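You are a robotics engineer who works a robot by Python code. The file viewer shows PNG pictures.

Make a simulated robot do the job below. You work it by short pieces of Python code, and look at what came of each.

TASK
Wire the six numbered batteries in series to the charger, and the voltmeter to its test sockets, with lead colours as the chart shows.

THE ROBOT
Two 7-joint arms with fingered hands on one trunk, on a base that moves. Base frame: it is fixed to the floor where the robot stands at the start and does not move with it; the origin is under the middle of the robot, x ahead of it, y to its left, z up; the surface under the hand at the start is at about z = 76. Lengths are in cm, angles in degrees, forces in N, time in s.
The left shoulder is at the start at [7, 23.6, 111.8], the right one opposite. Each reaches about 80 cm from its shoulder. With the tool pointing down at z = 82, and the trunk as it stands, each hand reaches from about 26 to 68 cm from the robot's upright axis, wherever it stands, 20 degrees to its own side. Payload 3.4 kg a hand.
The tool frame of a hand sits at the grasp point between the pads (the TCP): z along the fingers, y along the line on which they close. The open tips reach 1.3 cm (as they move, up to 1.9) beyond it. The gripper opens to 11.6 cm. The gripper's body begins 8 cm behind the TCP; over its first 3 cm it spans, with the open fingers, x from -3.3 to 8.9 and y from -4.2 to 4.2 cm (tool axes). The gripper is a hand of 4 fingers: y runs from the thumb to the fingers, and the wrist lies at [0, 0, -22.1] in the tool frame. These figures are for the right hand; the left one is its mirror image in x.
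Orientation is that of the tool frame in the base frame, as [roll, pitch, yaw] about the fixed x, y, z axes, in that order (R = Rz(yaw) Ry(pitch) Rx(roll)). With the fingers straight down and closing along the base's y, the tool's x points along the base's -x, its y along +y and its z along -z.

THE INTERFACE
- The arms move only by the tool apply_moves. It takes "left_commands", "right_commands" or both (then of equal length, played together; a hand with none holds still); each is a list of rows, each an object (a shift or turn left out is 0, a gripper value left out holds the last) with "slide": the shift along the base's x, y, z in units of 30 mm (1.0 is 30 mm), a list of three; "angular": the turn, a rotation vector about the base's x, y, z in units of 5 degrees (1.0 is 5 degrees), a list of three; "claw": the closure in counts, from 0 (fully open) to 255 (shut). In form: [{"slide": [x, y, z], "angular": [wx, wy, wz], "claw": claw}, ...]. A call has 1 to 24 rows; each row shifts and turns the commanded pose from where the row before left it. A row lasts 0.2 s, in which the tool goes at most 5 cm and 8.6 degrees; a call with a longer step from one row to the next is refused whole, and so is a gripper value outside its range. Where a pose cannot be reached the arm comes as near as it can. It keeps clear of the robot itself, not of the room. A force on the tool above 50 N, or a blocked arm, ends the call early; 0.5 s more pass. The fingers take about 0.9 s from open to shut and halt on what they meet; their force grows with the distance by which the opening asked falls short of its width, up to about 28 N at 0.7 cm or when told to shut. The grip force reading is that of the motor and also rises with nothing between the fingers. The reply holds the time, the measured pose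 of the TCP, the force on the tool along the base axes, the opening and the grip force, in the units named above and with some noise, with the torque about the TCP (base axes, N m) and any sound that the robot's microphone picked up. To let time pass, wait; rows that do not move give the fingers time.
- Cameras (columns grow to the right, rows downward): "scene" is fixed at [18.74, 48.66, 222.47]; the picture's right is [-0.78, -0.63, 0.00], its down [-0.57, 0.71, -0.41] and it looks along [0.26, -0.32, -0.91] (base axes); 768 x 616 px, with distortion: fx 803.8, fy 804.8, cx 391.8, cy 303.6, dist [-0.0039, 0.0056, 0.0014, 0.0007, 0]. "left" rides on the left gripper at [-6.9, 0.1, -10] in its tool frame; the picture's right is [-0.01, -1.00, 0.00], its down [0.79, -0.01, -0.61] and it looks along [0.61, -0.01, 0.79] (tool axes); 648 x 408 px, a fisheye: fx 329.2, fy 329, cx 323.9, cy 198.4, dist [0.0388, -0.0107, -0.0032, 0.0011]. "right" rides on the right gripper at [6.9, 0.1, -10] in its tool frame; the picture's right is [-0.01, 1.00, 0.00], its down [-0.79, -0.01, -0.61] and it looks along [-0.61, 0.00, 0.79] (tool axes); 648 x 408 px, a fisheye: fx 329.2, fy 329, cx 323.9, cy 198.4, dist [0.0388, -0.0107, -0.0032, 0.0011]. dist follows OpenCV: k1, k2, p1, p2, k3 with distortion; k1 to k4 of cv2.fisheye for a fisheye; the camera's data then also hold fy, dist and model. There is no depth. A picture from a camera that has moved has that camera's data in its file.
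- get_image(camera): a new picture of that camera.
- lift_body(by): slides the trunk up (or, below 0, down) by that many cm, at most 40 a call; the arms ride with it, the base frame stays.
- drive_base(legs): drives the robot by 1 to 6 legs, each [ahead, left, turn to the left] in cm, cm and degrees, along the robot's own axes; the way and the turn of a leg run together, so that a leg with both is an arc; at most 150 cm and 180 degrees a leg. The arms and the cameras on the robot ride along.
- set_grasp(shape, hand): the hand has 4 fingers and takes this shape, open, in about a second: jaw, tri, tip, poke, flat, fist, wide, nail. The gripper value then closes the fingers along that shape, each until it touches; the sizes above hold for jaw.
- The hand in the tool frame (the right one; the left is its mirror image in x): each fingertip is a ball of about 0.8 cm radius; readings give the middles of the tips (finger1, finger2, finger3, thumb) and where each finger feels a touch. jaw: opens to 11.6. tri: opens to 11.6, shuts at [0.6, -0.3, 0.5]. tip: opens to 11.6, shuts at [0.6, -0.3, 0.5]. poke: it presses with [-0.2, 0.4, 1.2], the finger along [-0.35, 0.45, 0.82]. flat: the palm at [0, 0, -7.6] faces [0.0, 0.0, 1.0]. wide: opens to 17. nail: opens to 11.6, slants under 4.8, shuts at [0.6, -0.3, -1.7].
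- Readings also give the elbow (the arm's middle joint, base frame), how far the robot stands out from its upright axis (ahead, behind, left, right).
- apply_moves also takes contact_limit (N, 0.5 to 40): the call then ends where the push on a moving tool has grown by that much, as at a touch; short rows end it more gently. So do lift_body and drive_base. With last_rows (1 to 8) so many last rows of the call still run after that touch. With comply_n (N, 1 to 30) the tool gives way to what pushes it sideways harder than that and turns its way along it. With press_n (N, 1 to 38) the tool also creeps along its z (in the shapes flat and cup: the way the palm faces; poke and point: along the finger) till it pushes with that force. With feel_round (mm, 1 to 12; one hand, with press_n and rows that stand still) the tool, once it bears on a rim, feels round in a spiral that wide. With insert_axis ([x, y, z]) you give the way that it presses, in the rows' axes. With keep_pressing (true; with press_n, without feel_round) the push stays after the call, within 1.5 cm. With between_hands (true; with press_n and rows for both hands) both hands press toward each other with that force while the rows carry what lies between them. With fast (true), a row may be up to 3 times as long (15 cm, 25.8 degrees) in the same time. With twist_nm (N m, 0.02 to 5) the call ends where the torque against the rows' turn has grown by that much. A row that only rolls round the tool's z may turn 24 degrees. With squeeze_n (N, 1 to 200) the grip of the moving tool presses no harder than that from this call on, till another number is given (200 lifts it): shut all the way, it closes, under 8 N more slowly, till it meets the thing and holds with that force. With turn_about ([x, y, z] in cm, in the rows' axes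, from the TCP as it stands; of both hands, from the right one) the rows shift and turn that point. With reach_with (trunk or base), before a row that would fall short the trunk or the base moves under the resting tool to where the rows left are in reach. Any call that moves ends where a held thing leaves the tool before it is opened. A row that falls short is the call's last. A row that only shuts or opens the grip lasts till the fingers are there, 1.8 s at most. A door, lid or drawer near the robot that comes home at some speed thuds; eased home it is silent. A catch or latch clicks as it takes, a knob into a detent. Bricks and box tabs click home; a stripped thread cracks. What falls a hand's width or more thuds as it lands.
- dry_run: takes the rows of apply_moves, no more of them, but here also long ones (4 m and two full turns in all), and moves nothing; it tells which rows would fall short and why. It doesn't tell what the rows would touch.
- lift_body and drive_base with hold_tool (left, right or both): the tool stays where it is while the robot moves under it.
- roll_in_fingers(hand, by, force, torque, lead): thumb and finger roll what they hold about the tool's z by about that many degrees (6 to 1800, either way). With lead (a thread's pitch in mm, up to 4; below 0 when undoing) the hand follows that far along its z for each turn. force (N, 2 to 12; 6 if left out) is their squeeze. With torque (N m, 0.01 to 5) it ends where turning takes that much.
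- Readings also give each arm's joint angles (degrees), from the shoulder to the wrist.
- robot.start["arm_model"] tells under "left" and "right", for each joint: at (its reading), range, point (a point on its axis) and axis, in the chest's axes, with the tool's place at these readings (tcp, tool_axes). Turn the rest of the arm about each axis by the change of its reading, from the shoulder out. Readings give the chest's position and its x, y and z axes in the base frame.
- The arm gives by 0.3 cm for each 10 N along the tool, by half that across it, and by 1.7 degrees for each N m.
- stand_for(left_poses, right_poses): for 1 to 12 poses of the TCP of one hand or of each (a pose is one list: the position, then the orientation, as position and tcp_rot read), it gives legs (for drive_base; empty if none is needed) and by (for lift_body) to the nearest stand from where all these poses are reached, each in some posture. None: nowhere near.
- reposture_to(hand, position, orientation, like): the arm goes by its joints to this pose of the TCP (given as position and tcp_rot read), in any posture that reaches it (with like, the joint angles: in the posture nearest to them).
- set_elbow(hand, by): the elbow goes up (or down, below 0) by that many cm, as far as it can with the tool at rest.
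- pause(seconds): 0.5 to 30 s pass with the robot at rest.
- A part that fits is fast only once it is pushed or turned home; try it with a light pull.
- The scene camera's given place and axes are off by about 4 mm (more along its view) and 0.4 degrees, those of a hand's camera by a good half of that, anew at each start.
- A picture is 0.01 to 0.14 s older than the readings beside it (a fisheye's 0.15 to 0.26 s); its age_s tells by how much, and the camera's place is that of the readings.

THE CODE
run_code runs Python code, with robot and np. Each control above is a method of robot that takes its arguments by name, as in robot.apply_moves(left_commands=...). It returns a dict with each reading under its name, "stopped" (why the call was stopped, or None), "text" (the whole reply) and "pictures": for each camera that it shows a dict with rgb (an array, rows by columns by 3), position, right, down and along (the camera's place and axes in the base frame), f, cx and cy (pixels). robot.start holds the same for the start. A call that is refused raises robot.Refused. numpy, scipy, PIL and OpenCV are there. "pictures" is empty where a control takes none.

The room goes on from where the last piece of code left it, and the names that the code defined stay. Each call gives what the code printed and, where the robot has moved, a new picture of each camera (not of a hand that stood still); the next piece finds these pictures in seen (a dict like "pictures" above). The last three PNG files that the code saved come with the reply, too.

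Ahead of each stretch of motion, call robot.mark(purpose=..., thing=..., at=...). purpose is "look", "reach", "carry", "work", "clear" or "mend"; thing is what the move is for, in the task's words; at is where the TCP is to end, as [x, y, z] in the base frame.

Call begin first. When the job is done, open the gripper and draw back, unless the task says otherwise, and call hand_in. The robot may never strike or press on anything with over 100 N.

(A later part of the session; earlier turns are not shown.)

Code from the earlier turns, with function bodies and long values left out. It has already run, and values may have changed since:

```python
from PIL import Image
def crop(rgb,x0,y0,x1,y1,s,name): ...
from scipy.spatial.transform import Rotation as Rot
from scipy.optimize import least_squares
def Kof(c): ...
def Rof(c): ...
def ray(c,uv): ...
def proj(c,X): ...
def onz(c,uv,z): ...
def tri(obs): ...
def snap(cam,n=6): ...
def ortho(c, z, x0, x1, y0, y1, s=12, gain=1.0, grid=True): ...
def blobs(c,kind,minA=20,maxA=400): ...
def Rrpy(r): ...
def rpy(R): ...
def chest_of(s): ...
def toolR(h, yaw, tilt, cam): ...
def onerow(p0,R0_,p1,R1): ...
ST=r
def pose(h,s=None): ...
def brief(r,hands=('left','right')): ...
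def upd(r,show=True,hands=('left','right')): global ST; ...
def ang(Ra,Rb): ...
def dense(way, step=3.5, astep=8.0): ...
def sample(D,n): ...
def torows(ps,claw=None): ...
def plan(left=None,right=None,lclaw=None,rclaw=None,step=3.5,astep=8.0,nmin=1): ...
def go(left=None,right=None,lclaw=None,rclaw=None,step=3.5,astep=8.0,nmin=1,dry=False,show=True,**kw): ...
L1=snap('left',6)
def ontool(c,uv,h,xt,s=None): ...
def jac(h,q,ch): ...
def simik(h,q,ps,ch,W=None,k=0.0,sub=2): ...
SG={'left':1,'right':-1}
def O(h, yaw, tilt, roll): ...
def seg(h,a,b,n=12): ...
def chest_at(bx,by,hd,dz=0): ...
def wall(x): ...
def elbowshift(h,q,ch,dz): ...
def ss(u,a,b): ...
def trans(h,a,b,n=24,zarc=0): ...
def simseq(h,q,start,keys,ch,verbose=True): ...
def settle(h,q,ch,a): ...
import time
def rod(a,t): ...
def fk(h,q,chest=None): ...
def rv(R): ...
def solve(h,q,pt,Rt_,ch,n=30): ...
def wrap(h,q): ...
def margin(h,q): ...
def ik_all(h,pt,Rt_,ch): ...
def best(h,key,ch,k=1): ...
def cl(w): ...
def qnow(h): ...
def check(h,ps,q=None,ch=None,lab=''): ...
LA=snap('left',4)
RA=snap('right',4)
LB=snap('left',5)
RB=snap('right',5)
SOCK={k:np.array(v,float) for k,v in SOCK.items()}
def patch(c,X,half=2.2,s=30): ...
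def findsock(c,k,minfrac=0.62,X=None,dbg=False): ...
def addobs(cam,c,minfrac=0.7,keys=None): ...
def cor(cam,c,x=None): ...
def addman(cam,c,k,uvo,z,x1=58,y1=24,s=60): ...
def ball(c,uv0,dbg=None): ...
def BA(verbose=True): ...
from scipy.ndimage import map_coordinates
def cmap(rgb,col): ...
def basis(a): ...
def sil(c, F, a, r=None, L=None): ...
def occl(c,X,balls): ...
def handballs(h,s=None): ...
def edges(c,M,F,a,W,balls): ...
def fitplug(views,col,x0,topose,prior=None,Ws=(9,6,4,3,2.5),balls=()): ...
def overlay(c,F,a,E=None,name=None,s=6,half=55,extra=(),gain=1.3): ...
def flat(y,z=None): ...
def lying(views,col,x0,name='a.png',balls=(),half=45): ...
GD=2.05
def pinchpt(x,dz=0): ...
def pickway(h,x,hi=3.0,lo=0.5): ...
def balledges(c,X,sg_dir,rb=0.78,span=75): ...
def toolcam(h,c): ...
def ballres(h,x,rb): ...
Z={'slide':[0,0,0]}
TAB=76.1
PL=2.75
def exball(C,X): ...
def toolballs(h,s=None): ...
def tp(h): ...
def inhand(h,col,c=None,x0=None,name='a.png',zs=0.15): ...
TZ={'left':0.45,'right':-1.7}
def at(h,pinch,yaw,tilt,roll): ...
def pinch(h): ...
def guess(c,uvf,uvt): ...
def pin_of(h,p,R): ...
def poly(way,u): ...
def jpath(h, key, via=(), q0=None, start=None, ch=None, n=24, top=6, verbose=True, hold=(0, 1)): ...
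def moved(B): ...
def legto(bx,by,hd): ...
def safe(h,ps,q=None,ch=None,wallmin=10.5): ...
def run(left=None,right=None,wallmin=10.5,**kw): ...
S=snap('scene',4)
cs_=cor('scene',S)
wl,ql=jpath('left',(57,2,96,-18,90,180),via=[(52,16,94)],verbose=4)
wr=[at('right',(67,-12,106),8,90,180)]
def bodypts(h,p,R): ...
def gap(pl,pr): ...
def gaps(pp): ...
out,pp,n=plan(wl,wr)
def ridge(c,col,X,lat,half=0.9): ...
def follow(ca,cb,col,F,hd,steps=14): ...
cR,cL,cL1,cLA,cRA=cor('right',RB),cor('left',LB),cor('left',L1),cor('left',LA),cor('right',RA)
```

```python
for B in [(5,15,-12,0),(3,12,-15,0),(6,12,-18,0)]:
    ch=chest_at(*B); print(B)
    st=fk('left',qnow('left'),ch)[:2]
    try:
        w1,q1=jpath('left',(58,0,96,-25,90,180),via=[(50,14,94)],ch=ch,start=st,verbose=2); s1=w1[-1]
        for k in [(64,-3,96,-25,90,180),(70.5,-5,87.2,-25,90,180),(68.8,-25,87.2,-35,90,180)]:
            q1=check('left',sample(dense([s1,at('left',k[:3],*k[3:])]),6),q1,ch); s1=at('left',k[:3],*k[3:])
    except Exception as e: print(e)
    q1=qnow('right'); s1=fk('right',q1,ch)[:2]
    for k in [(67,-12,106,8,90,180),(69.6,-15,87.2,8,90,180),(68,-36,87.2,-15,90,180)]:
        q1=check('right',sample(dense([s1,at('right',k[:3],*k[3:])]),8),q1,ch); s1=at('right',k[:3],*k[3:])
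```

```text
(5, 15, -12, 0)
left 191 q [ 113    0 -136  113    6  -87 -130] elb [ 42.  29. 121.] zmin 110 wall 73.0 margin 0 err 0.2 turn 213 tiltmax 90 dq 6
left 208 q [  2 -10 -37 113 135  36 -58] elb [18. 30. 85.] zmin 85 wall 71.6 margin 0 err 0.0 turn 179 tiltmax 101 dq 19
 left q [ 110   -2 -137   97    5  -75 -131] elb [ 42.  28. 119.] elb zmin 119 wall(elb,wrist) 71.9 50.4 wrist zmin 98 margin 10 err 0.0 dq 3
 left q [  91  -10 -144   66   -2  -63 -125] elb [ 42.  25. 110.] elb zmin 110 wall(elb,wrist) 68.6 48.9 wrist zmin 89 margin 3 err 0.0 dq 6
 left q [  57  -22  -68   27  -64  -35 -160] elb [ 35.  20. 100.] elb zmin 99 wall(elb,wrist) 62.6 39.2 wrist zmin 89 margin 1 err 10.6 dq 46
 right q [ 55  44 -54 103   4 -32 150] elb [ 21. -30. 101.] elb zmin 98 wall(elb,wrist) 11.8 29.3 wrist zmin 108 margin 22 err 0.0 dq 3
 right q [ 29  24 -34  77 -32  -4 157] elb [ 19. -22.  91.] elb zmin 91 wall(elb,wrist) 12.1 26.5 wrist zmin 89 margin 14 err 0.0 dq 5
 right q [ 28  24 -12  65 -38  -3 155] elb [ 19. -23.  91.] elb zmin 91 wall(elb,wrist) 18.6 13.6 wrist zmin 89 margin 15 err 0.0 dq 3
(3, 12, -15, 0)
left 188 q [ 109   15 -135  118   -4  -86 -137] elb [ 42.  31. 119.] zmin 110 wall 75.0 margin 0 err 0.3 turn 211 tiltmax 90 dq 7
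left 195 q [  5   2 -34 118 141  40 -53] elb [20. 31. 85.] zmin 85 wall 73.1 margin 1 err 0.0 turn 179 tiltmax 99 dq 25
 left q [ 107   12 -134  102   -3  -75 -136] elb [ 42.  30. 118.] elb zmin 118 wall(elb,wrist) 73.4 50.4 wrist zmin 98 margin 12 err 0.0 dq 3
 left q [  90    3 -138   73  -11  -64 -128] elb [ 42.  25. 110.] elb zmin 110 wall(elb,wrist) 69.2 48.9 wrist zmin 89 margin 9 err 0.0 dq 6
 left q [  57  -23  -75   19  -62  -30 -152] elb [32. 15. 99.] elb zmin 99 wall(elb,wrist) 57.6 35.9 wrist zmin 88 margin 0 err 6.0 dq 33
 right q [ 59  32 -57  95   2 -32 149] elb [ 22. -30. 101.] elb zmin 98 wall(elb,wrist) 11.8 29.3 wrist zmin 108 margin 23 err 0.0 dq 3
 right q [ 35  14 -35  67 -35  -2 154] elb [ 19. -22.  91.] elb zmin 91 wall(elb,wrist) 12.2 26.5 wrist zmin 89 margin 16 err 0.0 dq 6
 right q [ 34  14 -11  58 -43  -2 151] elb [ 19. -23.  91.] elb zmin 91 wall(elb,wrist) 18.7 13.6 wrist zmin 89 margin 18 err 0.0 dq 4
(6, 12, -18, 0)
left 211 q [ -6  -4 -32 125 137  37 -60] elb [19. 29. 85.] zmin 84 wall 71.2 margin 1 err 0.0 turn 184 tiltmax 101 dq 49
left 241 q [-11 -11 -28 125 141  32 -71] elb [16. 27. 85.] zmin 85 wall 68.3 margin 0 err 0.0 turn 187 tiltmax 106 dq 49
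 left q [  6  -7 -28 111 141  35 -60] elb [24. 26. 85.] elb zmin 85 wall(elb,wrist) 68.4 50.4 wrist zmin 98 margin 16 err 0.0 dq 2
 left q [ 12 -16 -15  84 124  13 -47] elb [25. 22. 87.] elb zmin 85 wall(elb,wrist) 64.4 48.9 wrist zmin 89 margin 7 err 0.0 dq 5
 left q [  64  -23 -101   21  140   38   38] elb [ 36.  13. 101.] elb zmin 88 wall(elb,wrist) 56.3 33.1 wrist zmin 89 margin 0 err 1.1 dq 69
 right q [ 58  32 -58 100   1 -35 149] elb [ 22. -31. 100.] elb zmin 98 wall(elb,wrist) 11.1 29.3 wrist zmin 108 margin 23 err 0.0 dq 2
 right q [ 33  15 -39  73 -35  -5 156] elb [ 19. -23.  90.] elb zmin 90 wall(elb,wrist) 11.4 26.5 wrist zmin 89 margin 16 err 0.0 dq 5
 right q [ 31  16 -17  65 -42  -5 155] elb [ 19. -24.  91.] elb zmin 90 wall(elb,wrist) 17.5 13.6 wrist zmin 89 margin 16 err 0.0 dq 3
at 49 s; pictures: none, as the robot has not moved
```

```python
def jline(h,key,q0=None,start=None,ch=None,n=24,top=8,verbose=2,bump=(0,0,0),pre=(),hold=(0,1),zclear=None,ret=False):
    # pose path from a straight line in joint space (plus a bump), after optional way points
    ch=ch or chest_of(ST); q0=qnow(h) if q0 is None else q0; s0=start or pose(h); off=s0[0]-fk(h,q0,ch)[0]
    head=[s0]; Qh=[q0]
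    if pre:
        head=sample(dense([s0]+list(pre)),5); o=simik(h,q0,[(p-off,R) for p,R in head],ch,sub=1); Qh+=[x[0] for x in o]
    qa=Qh[-1]; p0,R0_=head[-1]; f0=fk(h,qa,ch)
    pt,Rt_=at(h,key[:3],*key[3:]); S=ik_all(h,pt-off,Rt_,ch); cand=[]
    for q in S:
        E=fk(h,q,ch)[2][3]; cand.append((np.linalg.norm(q-qa)+max(0,20-margin(h,q))*4+max(0,13-(E[1]-wall(E[0])))*15+max(0,88-E[2])*8,q))
    cand.sort(key=lambda x:x[0]); pick=[]
    for c_,q in cand:
        if all(np.abs(q-x).max()>16 for x in pick): pick.append(q)
        if len(pick)>=top: break
    res=[]
    for q1 in pick:
        ps=list(head)
        for u in np.linspace(0,1,n+1)[1:]:
            p,R=fk(h,qa+(q1-qa)*u,ch)[:2]; R=Rot.from_rotvec(rv(R0_@f0[1].T)*(1-u)).as_matrix()@R; p=p+off+np.array(bump)*np.sin(np.pi*u)
            ps.append((p,R) if u<1 else (pt,Rt_))
        o=simik(h,q0,[(p-off,R) for p,R in ps],ch,sub=1); E=np.array([x[1] for x in o]); Q=np.array([q0]+[x[0] for x in o])
        wl_=min(E[:,1]-wall(E[:,0])); mg=min(margin(h,x) for x in Q[4:]); err=max(x[2]+x[3]/3 for x in o); turn=sum(ang(a[1],b[1]) for a,b in zip(ps[:-1],ps[1:]))
        P_=np.array([pin_of(h,*x) for x in ps]); ln=np.linalg.norm(np.diff(P_,axis=0),axis=1).sum(); cl_=min(roomgap(h,*x) for x in ps[len(head):])
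        cost=turn*0.3+ln*0.3+np.abs(np.diff(Q,axis=0)).sum()*0.1+max(0,12-mg)*3+max(0,18-margin(h,Q[-1]))*4+max(0,12-wl_)*15+max(0,87-E[:,2].min())*8+err*100+max(0,3-cl_)*20
        res.append((cost,ps,Q[-1],'q %s elb %s zmin %.0f wall %.1f margin %.0f err %.1f turn %.0f len %.0f room %.1f mid %s dq %.0f'%(Q[-1].round().astype(int),E[-1].round(),E[:,2].min(),wl_,mg,err,turn,ln,cl_,P_[len(head)+n//2].round(),np.abs(np.diff(Q,axis=0)).max())))
    res.sort(key=lambda x:x[0])
    for r_ in res[:verbose]: print(h,'%.0f'%r_[0],r_[3])
    return (res if ret else (res[0][1][1:],res[0][2]))
CA,SA_=np.cos(np.radians(-4.72)),np.sin(np.radians(-4.72))
def rack(P_): P_=np.atleast_2d(P_); return np.c_[P_[:,0]*CA+P_[:,1]*SA_,-P_[:,0]*SA_+P_[:,1]*CA,P_[:,2]]
print({k:rack(v)[0].round(1).tolist() for k,v in SOCK.items()}, rack(np.array([[78.31,10.55,87.9],[74.94,-38.98,117.1]])))
def boxd(P_,lo,hi): return np.linalg.norm(np.maximum(np.maximum(np.array(lo)-P_,P_-np.array(hi)),0),axis=1)
def roomgap(h,p,R):
    P_,r_=bodypts(h,p,R); Q=rack(P_)
    d=[boxd(Q,[60.4,-34,70],[73,25,85.2]),boxd(Q,[60.4,25,70],[73,55,86.2]),boxd(Q,[33.5,-39,60],[81,56,76.1]),boxd(Q,[77,-34,87],[82,18,118]),boxd(Q,[79,-60,70],[99,90,200]),P_[:,1]-wall(P_[:,0])]
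    return float((np.min(d,0)-r_).min())
for B in [(4,15,-12,0),(3,13,-18,0),(0,15,-15,0)]:
    ch=chest_at(*B); print(B)
    st=fk('left',qnow('left'),ch)[:2]
    w1,q1=jline('left',(58,0,96,-25,90,180),ch=ch,start=st,verbose=3); s1=w1[-1]
    for k in [(64,-3,96,-25,90,180),(70.5,-5,87.2,-25,90,180)]:
        q1=check('left',sample(dense([s1,at('left',k[:3],*k[3:])]),6),q1,ch); s1=at('left',k[:3],*k[3:])
```

```text
{'V+': [69.6, 49.6, 84.1], 'T+': [69.6, 40.3, 86.2], 'O+': [69.6, 31.9, 86.2], '1+': [70.6, 21.3, 85.1], '2+': [62.6, 11.1, 85.1], '3+': [62.6, 0.9, 85.1], '4+': [70.7, -9.3, 85.1], '5+': [62.6, -19.5, 85.1], '6+': [70.7, -30.3, 85.1], 'V-': [62.6, 49.6, 84.1], 'T-': [62.6, 40.3, 86.2], 'O-': [62.6, 31.9, 86.2], '1-': [62.6, 21.3, 85.1], '2-': [70.6, 11.1, 85.1], '3-': [70.6, 0.9, 85.1], '4-': [62.6, -9.3, 85.1], '5-': [70.7, -19.5, 85.1], '6-': [62.6, -30.3, 85.1]} [[ 77.18  16.96  87.9 ]
 [ 77.89 -32.68 117.1 ]]
(4, 15, -12, 0)
left 136 q [ 38  19 -67 111 142  64 -18] elb [34. 39. 92.] zmin 92 wall 82.3 margin 5 err 0.0 turn 189 len 69 room 9.1 mid [ 39.  -4. 103.] dq 9
left 138 q [ 104    9 -129  111   -2  -85 -141] elb [ 42.  33. 117.] zmin 108 wall 76.6 margin 5 err 0.0 turn 215 len 40 room 4.2 mid [56. 16. 88.] dq 7
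left 144 q [ 22  10 -52 111 137  53 -33] elb [28. 36. 87.] zmin 87 wall 79.0 margin 5 err 0.0 turn 199 len 77 room 9.1 mid [ 36.  -5. 106.] dq 7
 left q [ 45  13 -65  95 145  55 -15] elb [36. 36. 93.] elb zmin 92 wall(elb,wrist) 79.0 50.4 wrist zmin 98 margin 19 err 0.0 dq 3
 left q [ 46   3 -67  63 127  40   7] elb [36. 31. 94.] elb zmin 93 wall(elb,wrist) 74.3 48.9 wrist zmin 89 margin 21 err 0.0 dq 7
(3, 13, -18, 0)
left 139 q [ 36  30 -64 119 143  66 -16] elb [35. 39. 92.] zmin 92 wall 82.7 margin 4 err 0.0 turn 191 len 69 room 9.2 mid [ 37.  -7. 104.] dq 8
left 147 q [ 19  20 -47 119 139  55 -30] elb [29. 37. 88.] zmin 88 wall 79.7 margin 4 err 0.0 turn 200 len 78 room 9.2 mid [ 34.  -8. 106.] dq 7
left 148 q [ 105   20 -132  119   -6  -88 -141] elb [ 44.  32. 117.] zmin 108 wall 76.3 margin 4 err 0.0 turn 209 len 34 room 5.2 mid [55. 12. 88.] dq 6
 left q [ 42  24 -62 104 146  58 -14] elb [37. 36. 94.] elb zmin 93 wall(elb,wrist) 79.4 50.4 wrist zmin 98 margin 18 err 0.0 dq 3
 left q [ 43  15 -63  75 131  43   5] elb [37. 32. 93.] elb zmin 93 wall(elb,wrist) 75.1 48.9 wrist zmin 89 margin 20 err 0.0 dq 6
(0, 15, -15, 0)
left 134 q [ 43  24 -67 108 146  61 -13] elb [33. 39. 94.] zmin 94 wall 82.5 margin 6 err 0.0 turn 188 len 69 room 9.3 mid [ 37.  -5. 104.] dq 8
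left 136 q [ 102   16 -128  108   -6  -80 -143] elb [ 40.  34. 116.] zmin 108 wall 77.6 margin 6 err 0.0 turn 213 len 40 room 5.2 mid [54. 14. 88.] dq 7
left 141 q [ 27  15 -50 108 141  52 -29] elb [28. 37. 89.] zmin 89 wall 79.5 margin 6 err 0.0 turn 198 len 78 room 9.4 mid [ 34.  -6. 106.] dq 7
 left q [ 49  17 -66  91 148  53 -11] elb [35. 36. 95.] elb zmin 94 wall(elb,wrist) 78.8 50.4 wrist zmin 98 margin 16 err 0.0 dq 3
 left q [ 51   4 -67  56 127  37  14] elb [34. 30. 95.] elb zmin 95 wall(elb,wrist) 72.8 48.9 wrist zmin 89 margin 19 err 0.0 dq 8
at 49 s; pictures: none, as the robot has not moved
```

```python
robot.mark(purpose='mend',thing='yellow lead, hanging plug for battery 3 minus',at=[59.5,-0.7,97.9])
r=upd(robot.drive_base(legs=[legto(3,14,-15)],hold_tool='right')); print(r['robot x, y, heading'])
res=jline('left',(58,1,96,-25,90,180),verbose=4,bump=(-3,4,5),ret=True)
wr=[at('right',(67,-12,106),8,90,180)]
for c_,ps,q,t in res[:4]:
    out,pp,n=plan(ps[1:],wr); print(n,gaps(pp).round(0))
```

```text
t 52.4 stopped: None
  left p [37.91, 26.73, 87.39] rot [179.8, 0.1, 0.3] F [-0.3, -0.1, 0.2] T [0.0, 0.01, -0.02] w 3.02 gf 0.2
     q [74.9, 73.7, -81.1, 144.3, 83.1, -89.9, -4.6] elb [32.37, 56.62, 109.76] tips [[-1.89, 2.31, 0.5], [1.93, 2.27, 0.52], [1.83, -2.27, 0.5], [-1.83, -2.31, 0.52]]
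  right p [65.69, -2.55, 107.74] rot [179.0, -89.7, 8.8] F [-0.3, -0.1, 0.4] T [0.0, -0.01, -0.01] w 0.01 gf 28.1
     q [55.8, 25.9, -58.0, 103.6, -6.2, -45.1, 150.8] elb [22.44, -25.83, 98.83] tips [[1.93, 0.73, -1.68], [-1.91, 0.5, -2.1], [-1.93, -0.51, -2.07], [1.88, -0.5, -1.59]]
    stands out: [64.4, 26.3, 55.2, 40.3]
    chest position: [3.43, 13.76, 111.99]
[3.08, 13.49, -14.9]
left 210 q [ 47  30 -76 117 146  69  -8] elb [37. 41. 96.] zmin 96 wall 84.3 margin 0 err 0.6 turn 189 len 71 room 10.1 mid [ 35.  -1. 108.] dq 8
left 224 q [ 31  24 -60 117 141  61 -21] elb [32. 40. 91.] zmin 91 wall 82.7 margin 0 err 0.7 turn 198 len 79 room 10.1 mid [ 32.  -2. 111.] dq 7
left 232 q [ 108   13 -135  117   -3  -87 -137] elb [ 42.  32. 119.] zmin 110 wall 75.9 margin 0 err 0.6 turn 211 len 35 room 9.1 mid [52. 18. 93.] dq 7
left 234 q [ 66  32 -94 117 153  77   5] elb [ 41.  41. 102.] zmin 102 wall 84.2 margin 0 err 0.6 turn 183 len 66 room 10.1 mid [ 37.  -0. 107.] dq 10
24 [21. 22. 21. 19. 17. 16. 14. 13. 12. 11. 10.  9.  8.  7.  5.  5.  4.  3.  3.  3.  5.  5.  6.  7.  8.]
25 [21. 21. 21. 19. 17. 16. 15. 14. 13. 12. 11. 11. 10.  9.  8.  7.  5.  4.  3.  3.  4.  4.  5.  6.  7.  8.]
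27 [21. 21. 22. 22. 22. 22. 22. 22. 22. 22. 22. 21. 21. 21. 20. 19. 18. 17. 16. 15. 14. 14. 13. 12. 11. 10.  9.  8.]
23 [21. 22. 21. 19. 18. 16. 14. 13. 12. 11. 10.  8.  7.  6.  5.  4.  3.  3.  4.  4.  5.  6.  7.  8.]
at 52 s; pictures: scene, right, left
```

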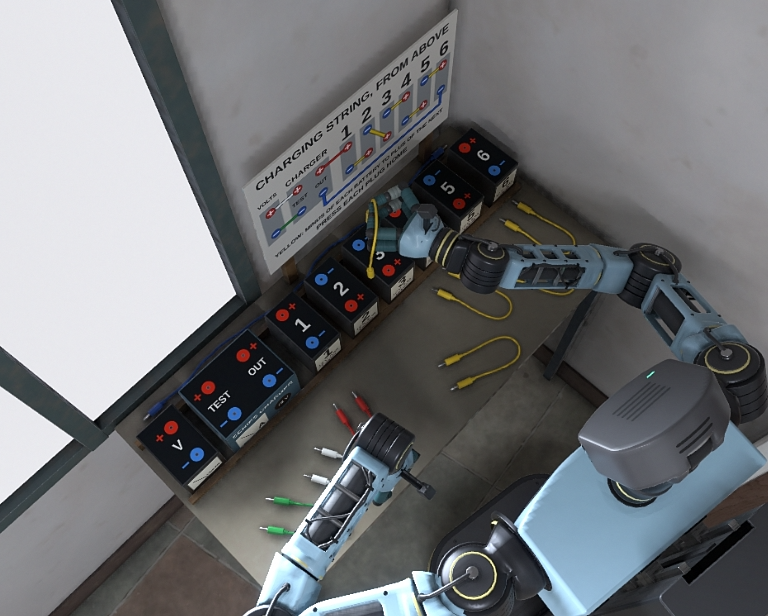

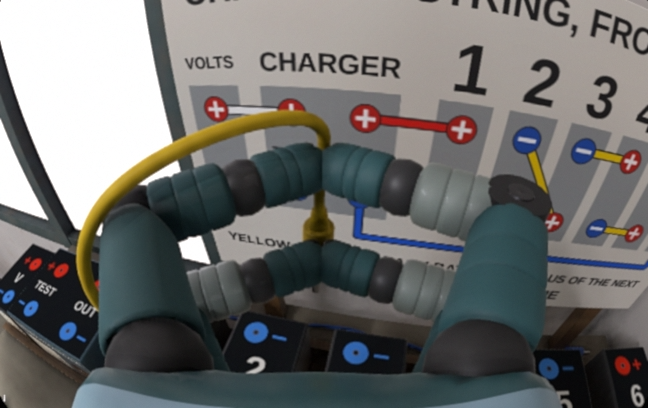

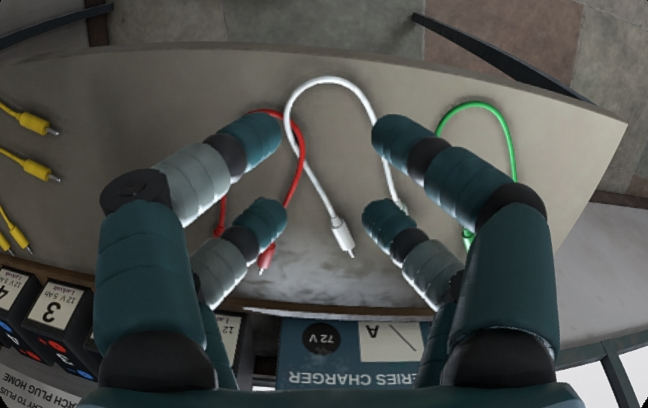

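```python
res=jline('left',(58,2,96,-22,90,180),verbose=5,bump=(3,-1,4),ret=True)
ps=[x for x in res if x[2][6]<-90][0][1]
wr=[at('right',(67,-11,106),8,90,180)]
out,pp,n=plan(ps[1:],wr); print(n,gaps(pp).round(0))
robot.mark(purpose='mend',thing='yellow lead, hanging plug for battery 3 minus',at=ps[-1][0].round(1).tolist())
r=run(ps[1:],wr,lclaw=cl(3.6))
S=snap('scene',4); crop((255*(S['rgb']/255.)**0.7).astype(np.uint8),300,140,520,340,5,'a.png')
```

```text
left 134 q [ 48  30 -76 117 146  73  -8] elb [37. 41. 96.] zmin 96 wall 84.2 margin 7 err 0.0 turn 192 len 71 room 9.9 mid [ 41.  -6. 108.] dq 12
left 137 q [ 105   16 -131  117   -3  -90 -141] elb [ 43.  33. 117.] zmin 109 wall 77.1 margin 7 err 0.0 turn 209 len 36 room 6.3 mid [57. 14. 92.] dq 7
left 139 q [ 26  21 -56 117 138  61 -24] elb [30. 39. 89.] zmin 89 wall 81.8 margin 7 err 0.0 turn 204 len 82 room 9.9 mid [ 37.  -7. 111.] dq 8
left 150 q [ 109   13 -134  117    0  -90 -136] elb [ 42.  32. 119.] zmin 109 wall 75.7 margin 7 err 0.0 turn 209 len 34 room 6.9 mid [55. 13. 91.] dq 6
left 150 q [ 32  25 -62 117 -40 -65 161] elb [33. 40. 91.] zmin 91 wall 82.8 margin 7 err 0.0 turn 176 len 35 room 7.8 mid [57.  7. 94.] dq 7
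27 [21. 21. 20. 19. 19. 18. 18. 17. 17. 16. 16. 15. 15. 14. 14. 13. 12. 11. 11. 10. 10. 10.  9.  9.  9.  9.  8.  8.]
 left q [ 105   16 -131  117   -3  -90 -141] elb [ 43.  33. 117.] elb zmin 109 wall(elb,wrist) 77.0 53.8 wrist zmin 98 margin 2 err 0.0 dq 7
 right q [ 59  34 -57  96   3 -32 149] elb [ 21. -29. 101.] elb zmin 99 wall(elb,wrist) 12.9 30.2 wrist zmin 108 margin 21 err 0.0 dq 1
t 59.6 stopped: None
  left p [57.44, 2.26, 97.82] rot [56.1, 89.7, 34.2] F [-0.7, 0.2, 0.0] T [0.03, -0.02, -0.02] w 3.55 gf 0.0
     q [105.7, 15.8, -131.5, 118.1, -3.2, -90.8, -140.6] elb [42.69, 33.62, 117.73] tips [[-1.93, 2.57, 0.44], [1.92, 2.68, 0.48], [1.87, -2.64, 0.56], [-1.84, -2.59, 0.51]]
  right p [68.83, -10.87, 108.0] rot [-172.0, -89.8, -0.1] F [0.9, -0.1, -0.7] T [0.0, -0.03, 0.0] w 0.01 gf 28.1
     q [56.8, 32.3, -53.2, 95.8, 4.3, -32.5, 144.0] elb [21.38, -28.44, 99.91] tips [[1.93, 0.73, -1.68], [-1.91, 0.5, -2.1], [-1.93, -0.51, -2.07], [1.88, -0.5, -1.59]]
    left joints allow a turn about the tool's z of: [50.0, -360.0]
    right joints allow a turn about the tool's z of: [100.0, -360.0]
    stands out: [69.4, 26.3, 35.7, 43.9]
    chest position: [3.54, 13.65, 111.98]
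at 60 s; pictures: scene, right, left, a.png
```

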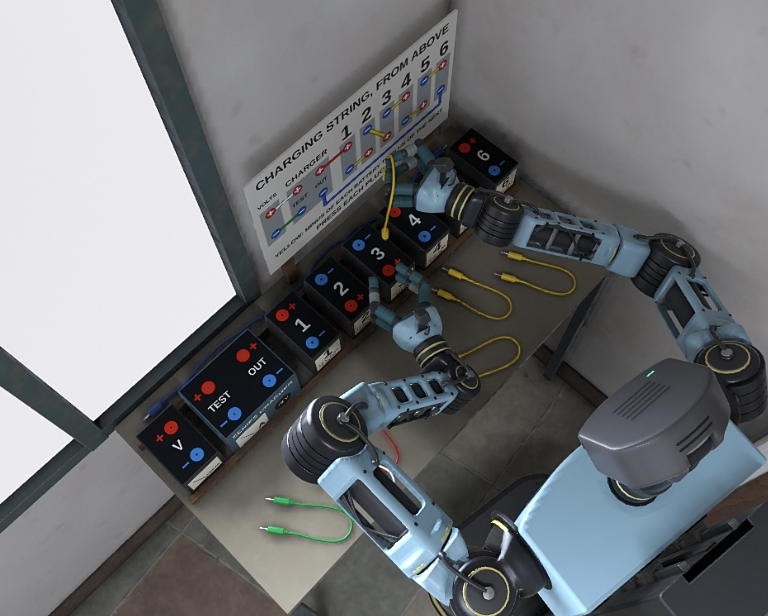

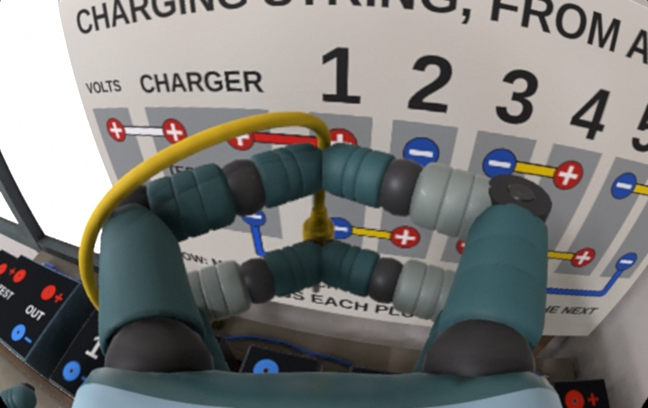

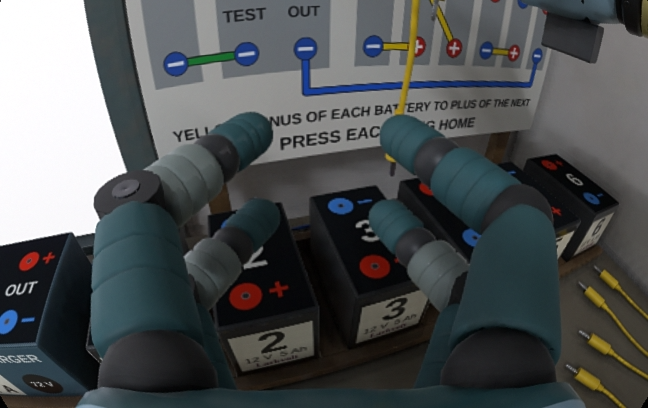

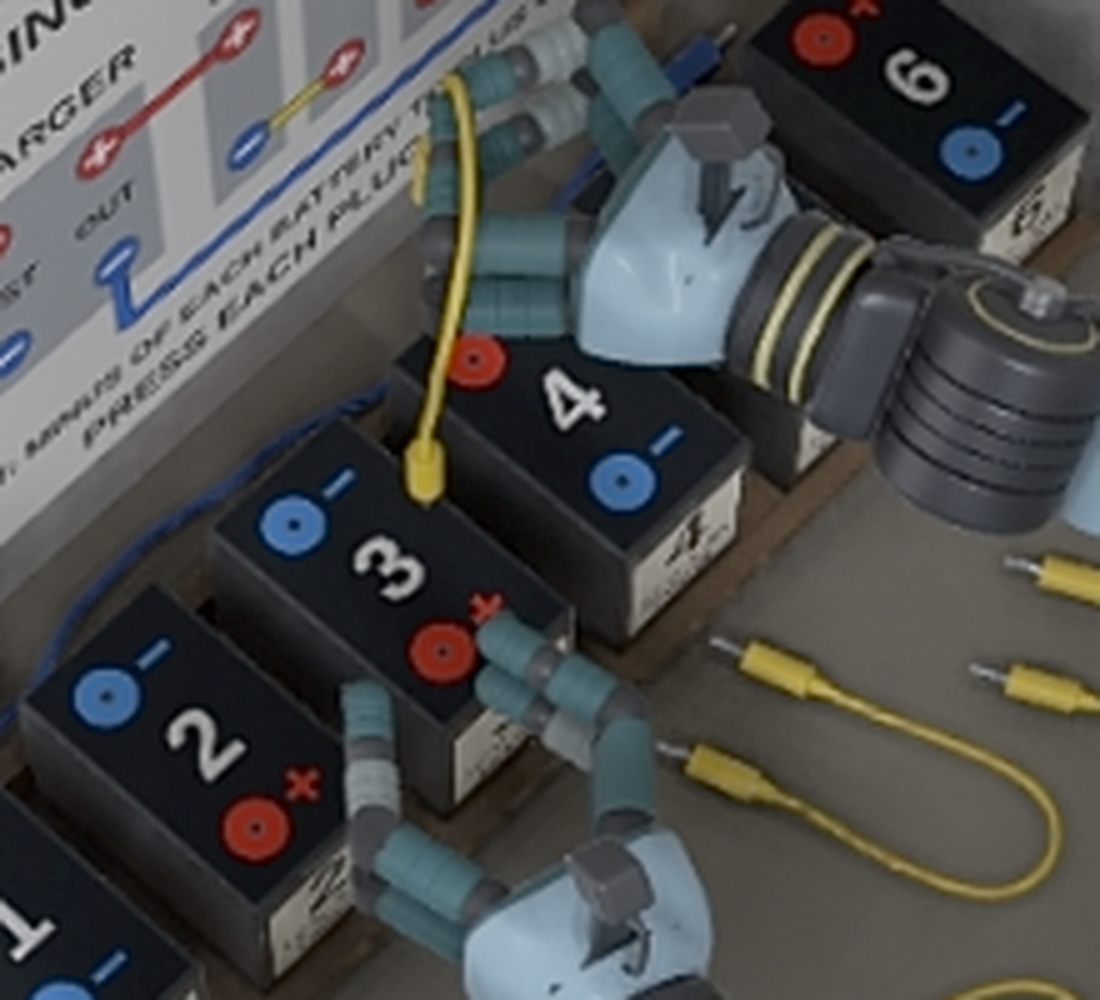

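```python
LC=snap('left',4); RC2=snap('right',4); S=snap('scene',6)
addobs('left',LC); addobs('right',RC2); BA()
cl_=cor('left',LC); cs_=cor('scene',S)
crop(LC['rgb'],340,60,460,200,7,'a.png'); crop((255*(S['rgb']/255.)**0.7).astype(np.uint8),365,205,405,255,18,'b.png')
print(tri([(cl_,(392.5,176)),(cs_,(385.3,241))]))
```

```text
left O+ [72.11 26.2  86.15] r 1.21 frac 1.00
left 2+ [63.44  6.09 85.1 ] r 1.19 frac 1.00
left 3+ [62.58 -3.99 85.1 ] r 1.19 frac 1.00
left 6+ [ 67.81 -35.18  85.1 ] r 1.27 frac 0.78
left O- [65.13 26.75 86.16] r 1.22 frac 0.75
left 3- [70.53 -4.63 85.1 ] r 1.21 frac 1.00
left 6- [ 59.98 -34.5   85.1 ] r 1.25 frac 0.81
right T+ [72.79 34.22 86.15] r 1.24 frac 0.75
right O+ [72.1  25.92 86.15] r 1.25 frac 1.00
right 6+ [ 67.88 -35.89  85.1 ] r 1.23 frac 0.75
right O- [65.15 26.48 86.16] r 1.27 frac 1.00
right 1- [64.28 16.05 85.1 ] r 1.23 frac 1.00
{'scene': array([ 0.13, -0.05, -0.63,  0.25,  0.2 ,  0.01]), 'left': array([ 0.05, -0.13,  0.42,  0.08, -0.07,  0.2 ]), 'right': array([ 0.11, -0.12, -0.07, -0.22, -0.15,  0.04])}
{'V+': [73.51, 43.76, 84.0], 'T+': [72.76, 34.5, 86.01], 'O+': [72.08, 26.12, 86.02], '1+': [72.24, 15.47, 85.02], '2+': [63.43, 5.93, 85.01], '3+': [62.6, -4.24, 85.01], '4+': [69.77, -15.04, 85.02], '5+': [60.95, -24.56, 85.02], '6+': [68.05, -35.96, 85.02], 'V-': [66.51, 44.33, 84.0], 'T-': [65.77, 35.05, 86.01], 'O-': [65.09, 26.7, 86.01], '1-': [64.24, 16.12, 85.02], '2-': [71.41, 5.29, 85.02], '3-': [70.6, -4.88, 85.02], '4-': [61.78, -14.39, 85.02], '5-': [68.95, -25.21, 85.02], '6-': [60.06, -35.31, 85.02]}
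{'tRL': [55.63, 20.98, 76.68], 'tRR': [54.43, 16.97, 76.68], 'tYL': [54.68, 10.02, 76.69], 'tYR': [53.12, 5.03, 76.68]}
left 4 rms 0.13 max 0.29 tYR
right 9 rms 0.39 max 1.21 O-
left 8 rms 0.22 max 0.60 tYL
scene 18 rms 0.03 max 0.09 O-
right 9 rms 0.11 max 0.24 5+
right 1 rms 0.16 max 0.17 2+
left 7 rms 0.19 max 0.33 3+
right 5 rms 0.13 max 0.25 6+
(array([64.59, -5.89, 91.86]), [0.047286405256181566, 0.047286405256181434])
at 60 s; pictures: a.png, b.png
```

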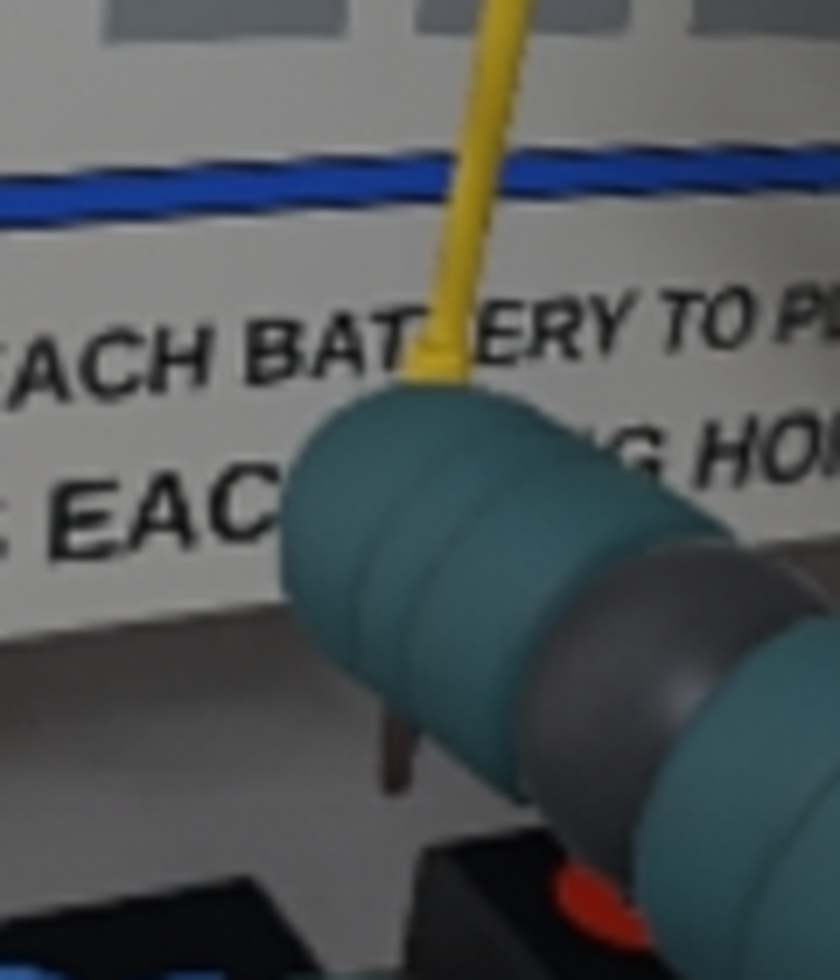

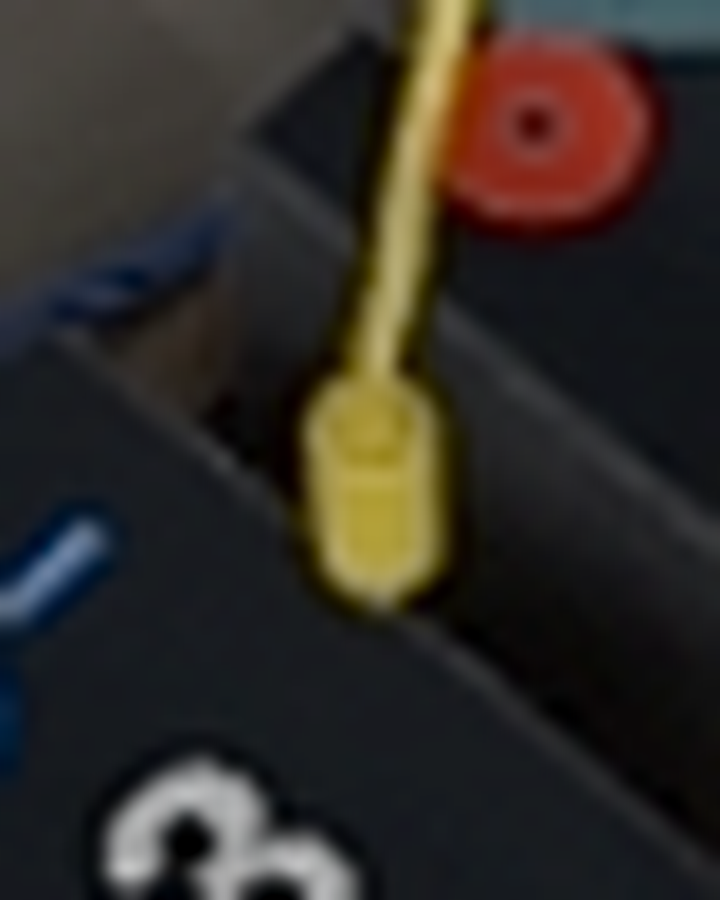

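```python
TAB=76.05
def hang(y):
    a=np.array([np.tan(np.radians(y[3])),np.tan(np.radians(y[4])),-1.]); return np.array(y[:3]),a/np.linalg.norm(a)
def fitpts(L_,x0):
    def res(y):
        F,a=hang(y); return np.r_[np.concatenate([proj(c,F+a*t)-uv for c,t,uv in L_]),y[3:]/30]
    s=least_squares(res,x0); print(s.x,s.fun.round(1)); return s.x
xb=fitpts([(cl_,1.6,(396.1,172.8)),(cl_,-PL-0.8,(402.4,108.8)),(cs_,-PL,(385.2,228.4)),(cs_,0,(385.4,234.6))],[64.5,-6,93.5,0,0])
def graspair(h,F,a,yaw,back=0,deep=0.0,gd=None):
    # tool x along the plug, tool z as near to heading yaw as that allows
    f=np.array([np.cos(np.radians(yaw)),np.sin(np.radians(yaw)),0]); z=f-a*(f@a); z/=np.linalg.norm(z); x=a*SG[h]; R=np.c_[x,np.cross(z,x),z]
    P_=F-a*(gd or GD)+z*(deep-back); return P_-R@np.array([1.9*SG[h],0,TZ[h]]),R
F,a=hang(xb); w=[graspair('left',F,a,-24,back=2.5)]
robot.mark(purpose='reach',thing='yellow lead, hanging plug for battery 3 minus',at=w[-1][0].round(1).tolist())
out,pp,n=plan(left=w); print(gaps(pp).round(1))
r=run(left=w,step=2.2)
```

```text
[64.88 -6.26 93.4   2.29 -4.37] [ 0.1 -0.   0.2 -0.  -0.6  0.2 -0.4  0.2  0.1 -0.1]
[8.5 6.7 5.4 4.5]
 left q [  99    6 -129   96   -5  -81 -137] elb [ 43.  28. 115.] elb zmin 115 wall(elb,wrist) 72.1 47.8 wrist zmin 96 margin 16 err 0.0 dq 6
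t 61.7 stopped: None
  left p [62.25, -4.84, 97.14] rot [-41.3, 85.0, -65.0] F [0.5, 0.2, 0.7] T [-0.01, -0.01, -0.01] w 3.55 gf 0.1
     q [98.7, 6.1, -128.6, 95.5, -5.6, -81.0, -137.2] elb [42.56, 28.56, 114.24] tips [[-1.93, 2.57, 0.44], [1.92, 2.68, 0.48], [1.87, -2.64, 0.56], [-1.84, -2.59, 0.51]]
    left joints allow a turn about the tool's z of: [50.0, -360.0]
    stands out: [69.4, 26.3, 30.6, 44.0]
    chest position: [3.54, 13.62, 111.98]
at 62 s; pictures: scene, left
```

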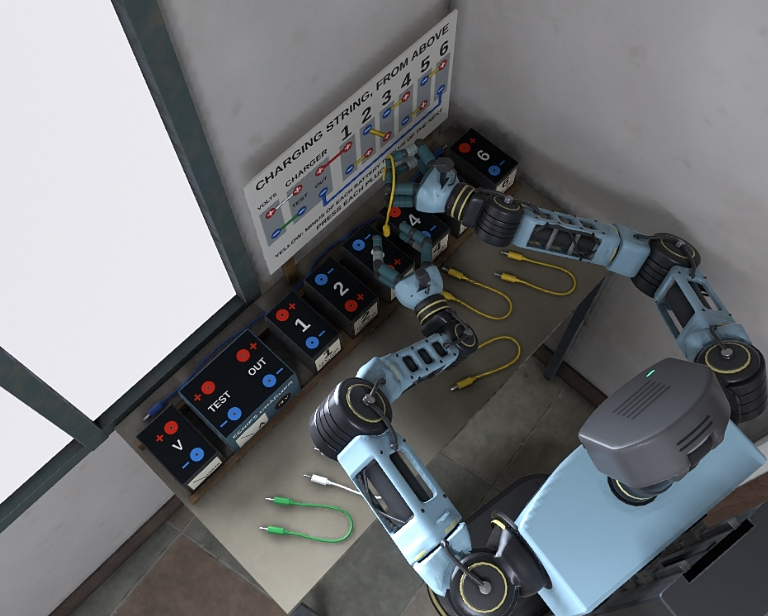

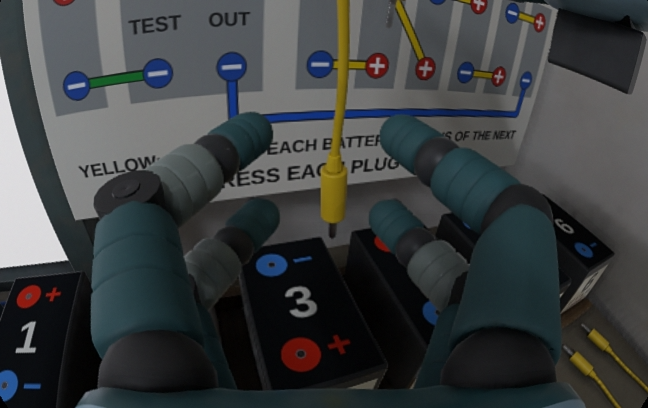

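```python
def hanging(views,col,x0,name='a.png',balls=(),half=45,Ws=(12,8,5,3,2.5)):
    x0=np.array(x0,float)
    x,E,s=fitplug(views,col,x0,hang,prior=lambda y:(y-x0)/[3,3,3,20,20],balls=balls,Ws=Ws); F,a=hang(x)
    print('hanging face',F,'lean',x[3:].round(1),'n',[len(e[0]) for e in E],'rms %.2f'%(0.6*np.sqrt(np.mean(s.fun**2))))
    im=np.hstack([overlay(c,F,a,e,half=half) for c,e in zip(views,E)])
    if name: Image.fromarray(im).save(name)
    return x
for i in range(2):
    cl_=cor('left',snap('left',2)); cs_=cor('scene',snap('scene',3))
    x1=hanging([cl_],'y',xb,None,handballs('left')); x2=hanging([cl_,cs_],'y',x1,'a.png',handballs('left'),Ws=(3,2.5,2.5))
    time.sleep(0.3)
r=robot.get_image(camera='left'); print(r['pictures']['left']['age_s'], r.keys())
```

```text
hanging face [64.92 -6.71 93.39] lean [ 4.9 -6.2] n [38] rms 0.10
hanging face [64.99 -6.75 93.3 ] lean [ 2.8 -5.3] n [38, 38] rms 0.17
hanging face [64.92 -6.71 93.39] lean [ 5.  -6.3] n [38] rms 0.11
hanging face [65.   -6.76 93.3 ] lean [ 2.9 -5.3] n [38, 38] rms 0.16
0.199 dict_keys(['stopped', 'text', 'taken', 'pictures'])
at 62 s; pictures: a.png
```

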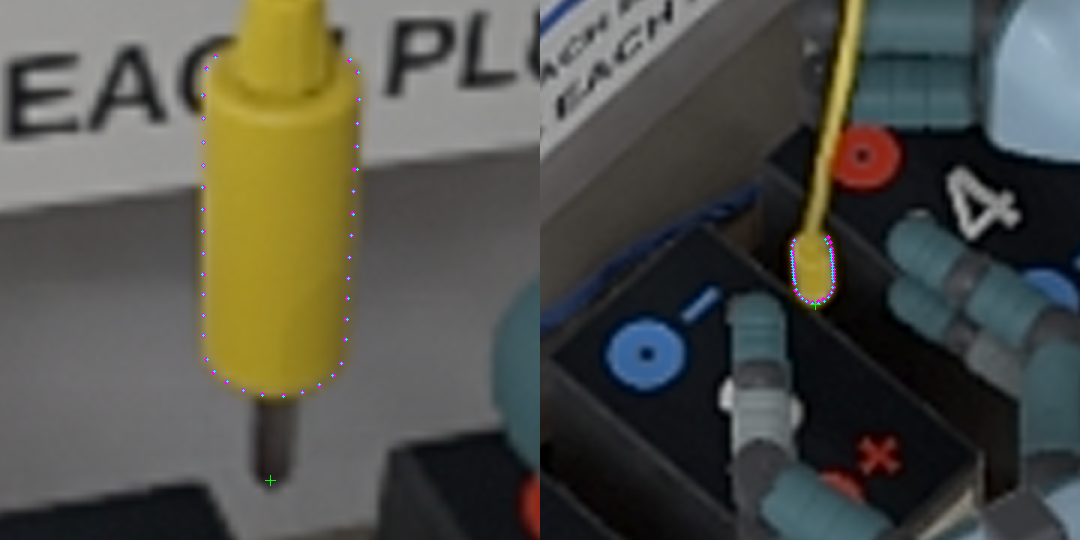

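```python
xb=x2; F,a=hang(xb); w=[graspair('left',F,a,-24,deep=0.05)]
robot.mark(purpose='reach',thing='yellow lead, hanging plug for battery 3 minus',at=w[-1][0].round(1).tolist())
r=go(left=w,lclaw=cl(2.4),step=1.0)
def between(h,col,x0=(2.05,0,0.45,0,0),name='a.png'):
    c=snap(h,3); tc=cor(h,toolcam(h,c)); x0=np.array(x0,float)
    x,E,s=fitplug([tc],col,x0,tp(h),prior=lambda y:(y-x0)/[2,2,2,20,20],balls=[(b,rb-0.1) for b,rb in toolballs(h)],Ws=(12,8,5,3,2.5))
    print(h,'between fingers: d %.2f y %.2f z %.2f yaw %.1f pitch %.1f'%tuple(x),'n',len(E[0][0]),'rms %.2f'%(0.6*np.sqrt(np.mean(s.fun**2))))
    overlay(tc,*tp(h)(x),E[0],name,half=60); return x
x=between('left','y')
cs_=cor('scene',snap('scene',3)); cl_=cor('left',snap('left',2)); x2=hanging([cl_,cs_],'y',xb,'b.png',handballs('left'))
F,a=hang(x2); p,R=pose('left'); print(R.T@(F-a*GD-p))
```

```text
t 63.2 stopped: None
  left p [64.44, -6.18, 96.96] rot [-39.4, 84.2, -63.6] F [-0.1, 0.2, -0.8] T [0.0, 0.01, 0.02] w 2.4 gf 0.0
     q [96.9, 4.0, -128.5, 87.8, -6.7, -76.2, -136.0] elb [42.53, 27.58, 113.47] tips [[-1.88, 1.91, 0.41], [1.98, 2.03, 0.39], [1.89, -1.93, 0.37], [-1.89, -1.9, 0.47]]
    left joints allow a turn about the tool's z of: [50.0, -360.0]
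    stands out: [69.4, 26.3, 30.3, 44.0]
    chest position: [3.56, 13.6, 111.98]
left between fingers: d 1.94 y -0.09 z 0.56 yaw -0.2 pitch 0.0 n 38 rms 0.12
hanging face [64.94 -6.62 93.38] lean [ 4.2 -6.1] n [38, 38] rms 0.19
[1.58 0.04 0.29]
at 63 s; pictures: scene, left, a.png, b.png
```

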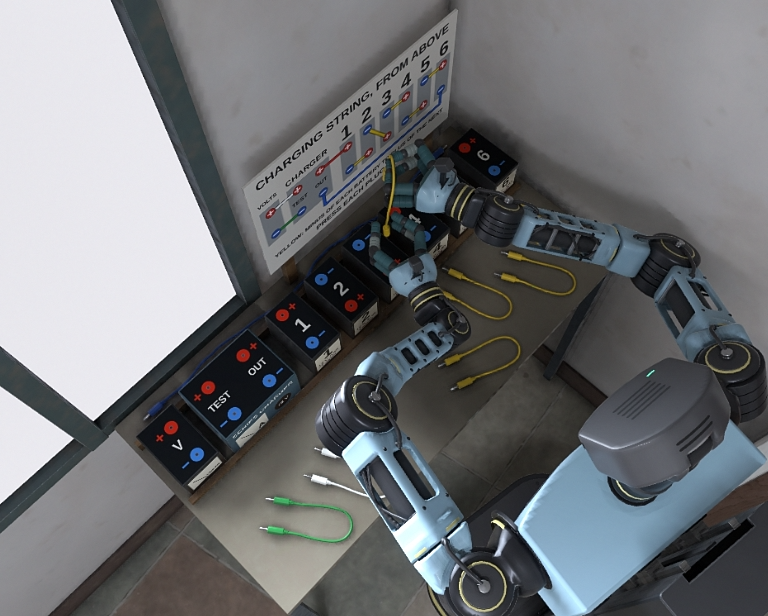

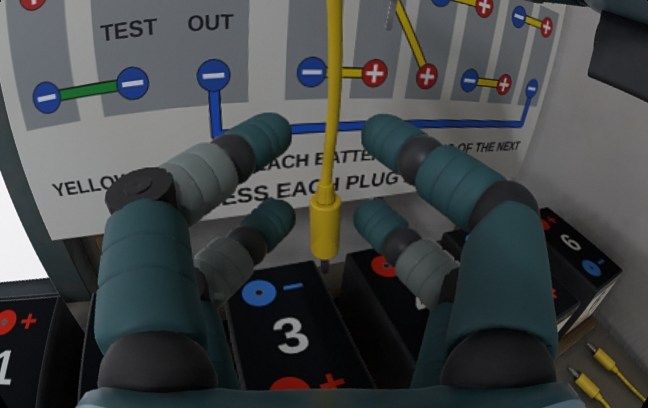

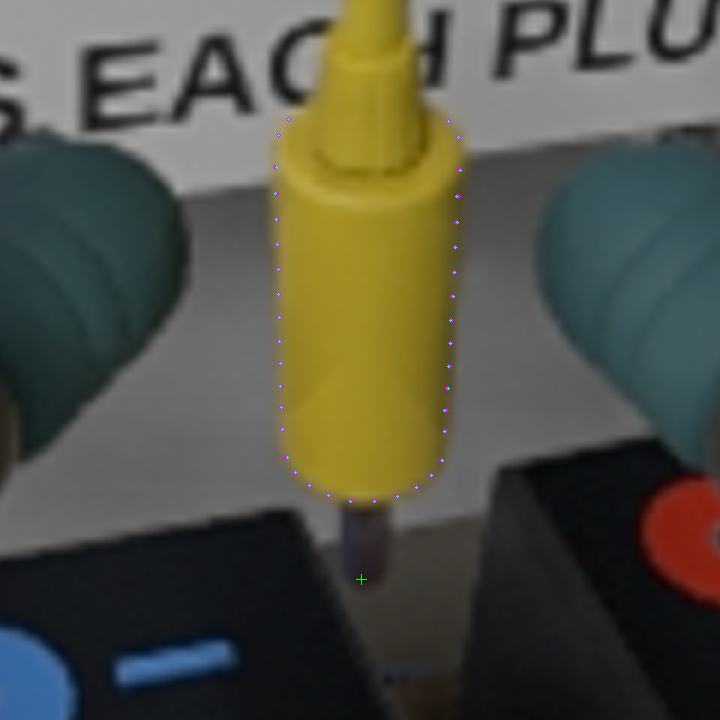

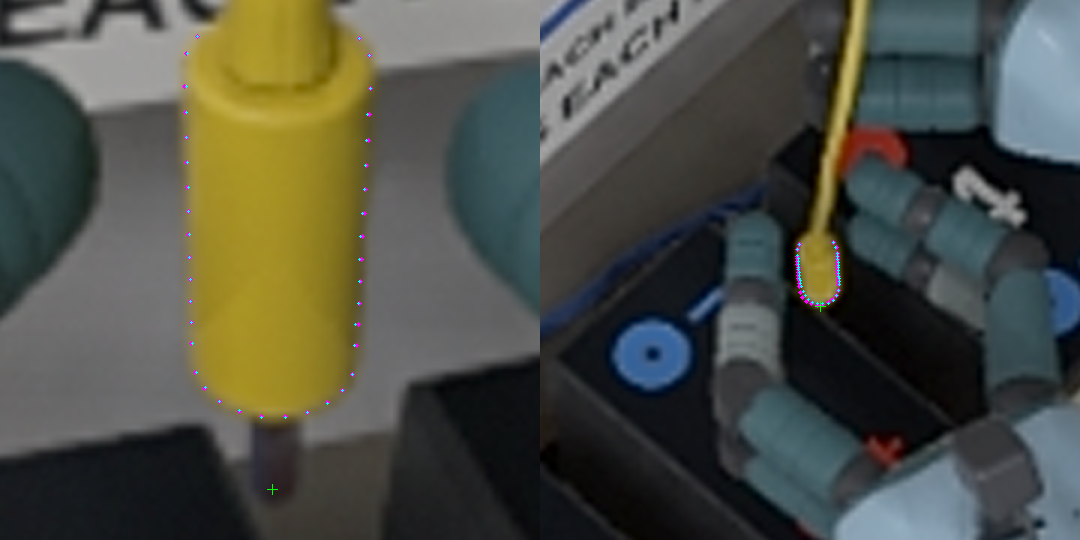

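```python
p,R=pose('left'); d=R@np.array([-0.1,-0.05,0.22])
r=upd(robot.apply_moves(left_commands=[{'slide':(d/3).tolist()},Z]),False)
x=between('left','y')
r=upd(robot.apply_moves(left_commands=[{'claw':255},Z,Z,Z,Z],squeeze_n=15),True,('left',))
x,_=inhand('left','y',name='b.png',x0=x)
```

```text
left between fingers: d 2.00 y -0.08 z 0.42 yaw -0.4 pitch 0.1 n 38 rms 0.14
t 65.8 stopped: None
  left p [64.58, -6.44, 97.07] rot [-39.1, 84.2, -63.4] F [-0.1, 0.8, -0.2] T [-0.02, -0.01, 0.0] w 0.01 gf 14.9
     q [96.9, 3.8, -128.4, 87.2, -6.5, -75.8, -136.2] elb [42.17, 27.16, 113.5] tips [[-1.93, 0.88, 0.5], [1.86, 1.05, 0.41], [1.88, -0.89, 0.35], [-1.91, -0.28, 0.5]]
    left_mean force: [0.05, -0.2, -0.11]
    left_touch: [-, [1.84, 0.69, 0.36], [1.93, -0.56, 0.28], -]
    right_mean force: [0.0, 0.11, -0.34]
    left joints allow a turn about the tool's z of: [50.0, -360.0]
    stands out: [69.4, 26.3, 30.3, 44.0]
    chest position: [3.56, 13.6, 111.98]
left in hand: d 2.13 y 0.05 z 0.37 yaw -4.4 pitch -8.9 tip [ 5.57 -0.23 -0.2 ] n 21 rms 0.15
at 66 s; pictures: scene, left, a.png, b.png
```

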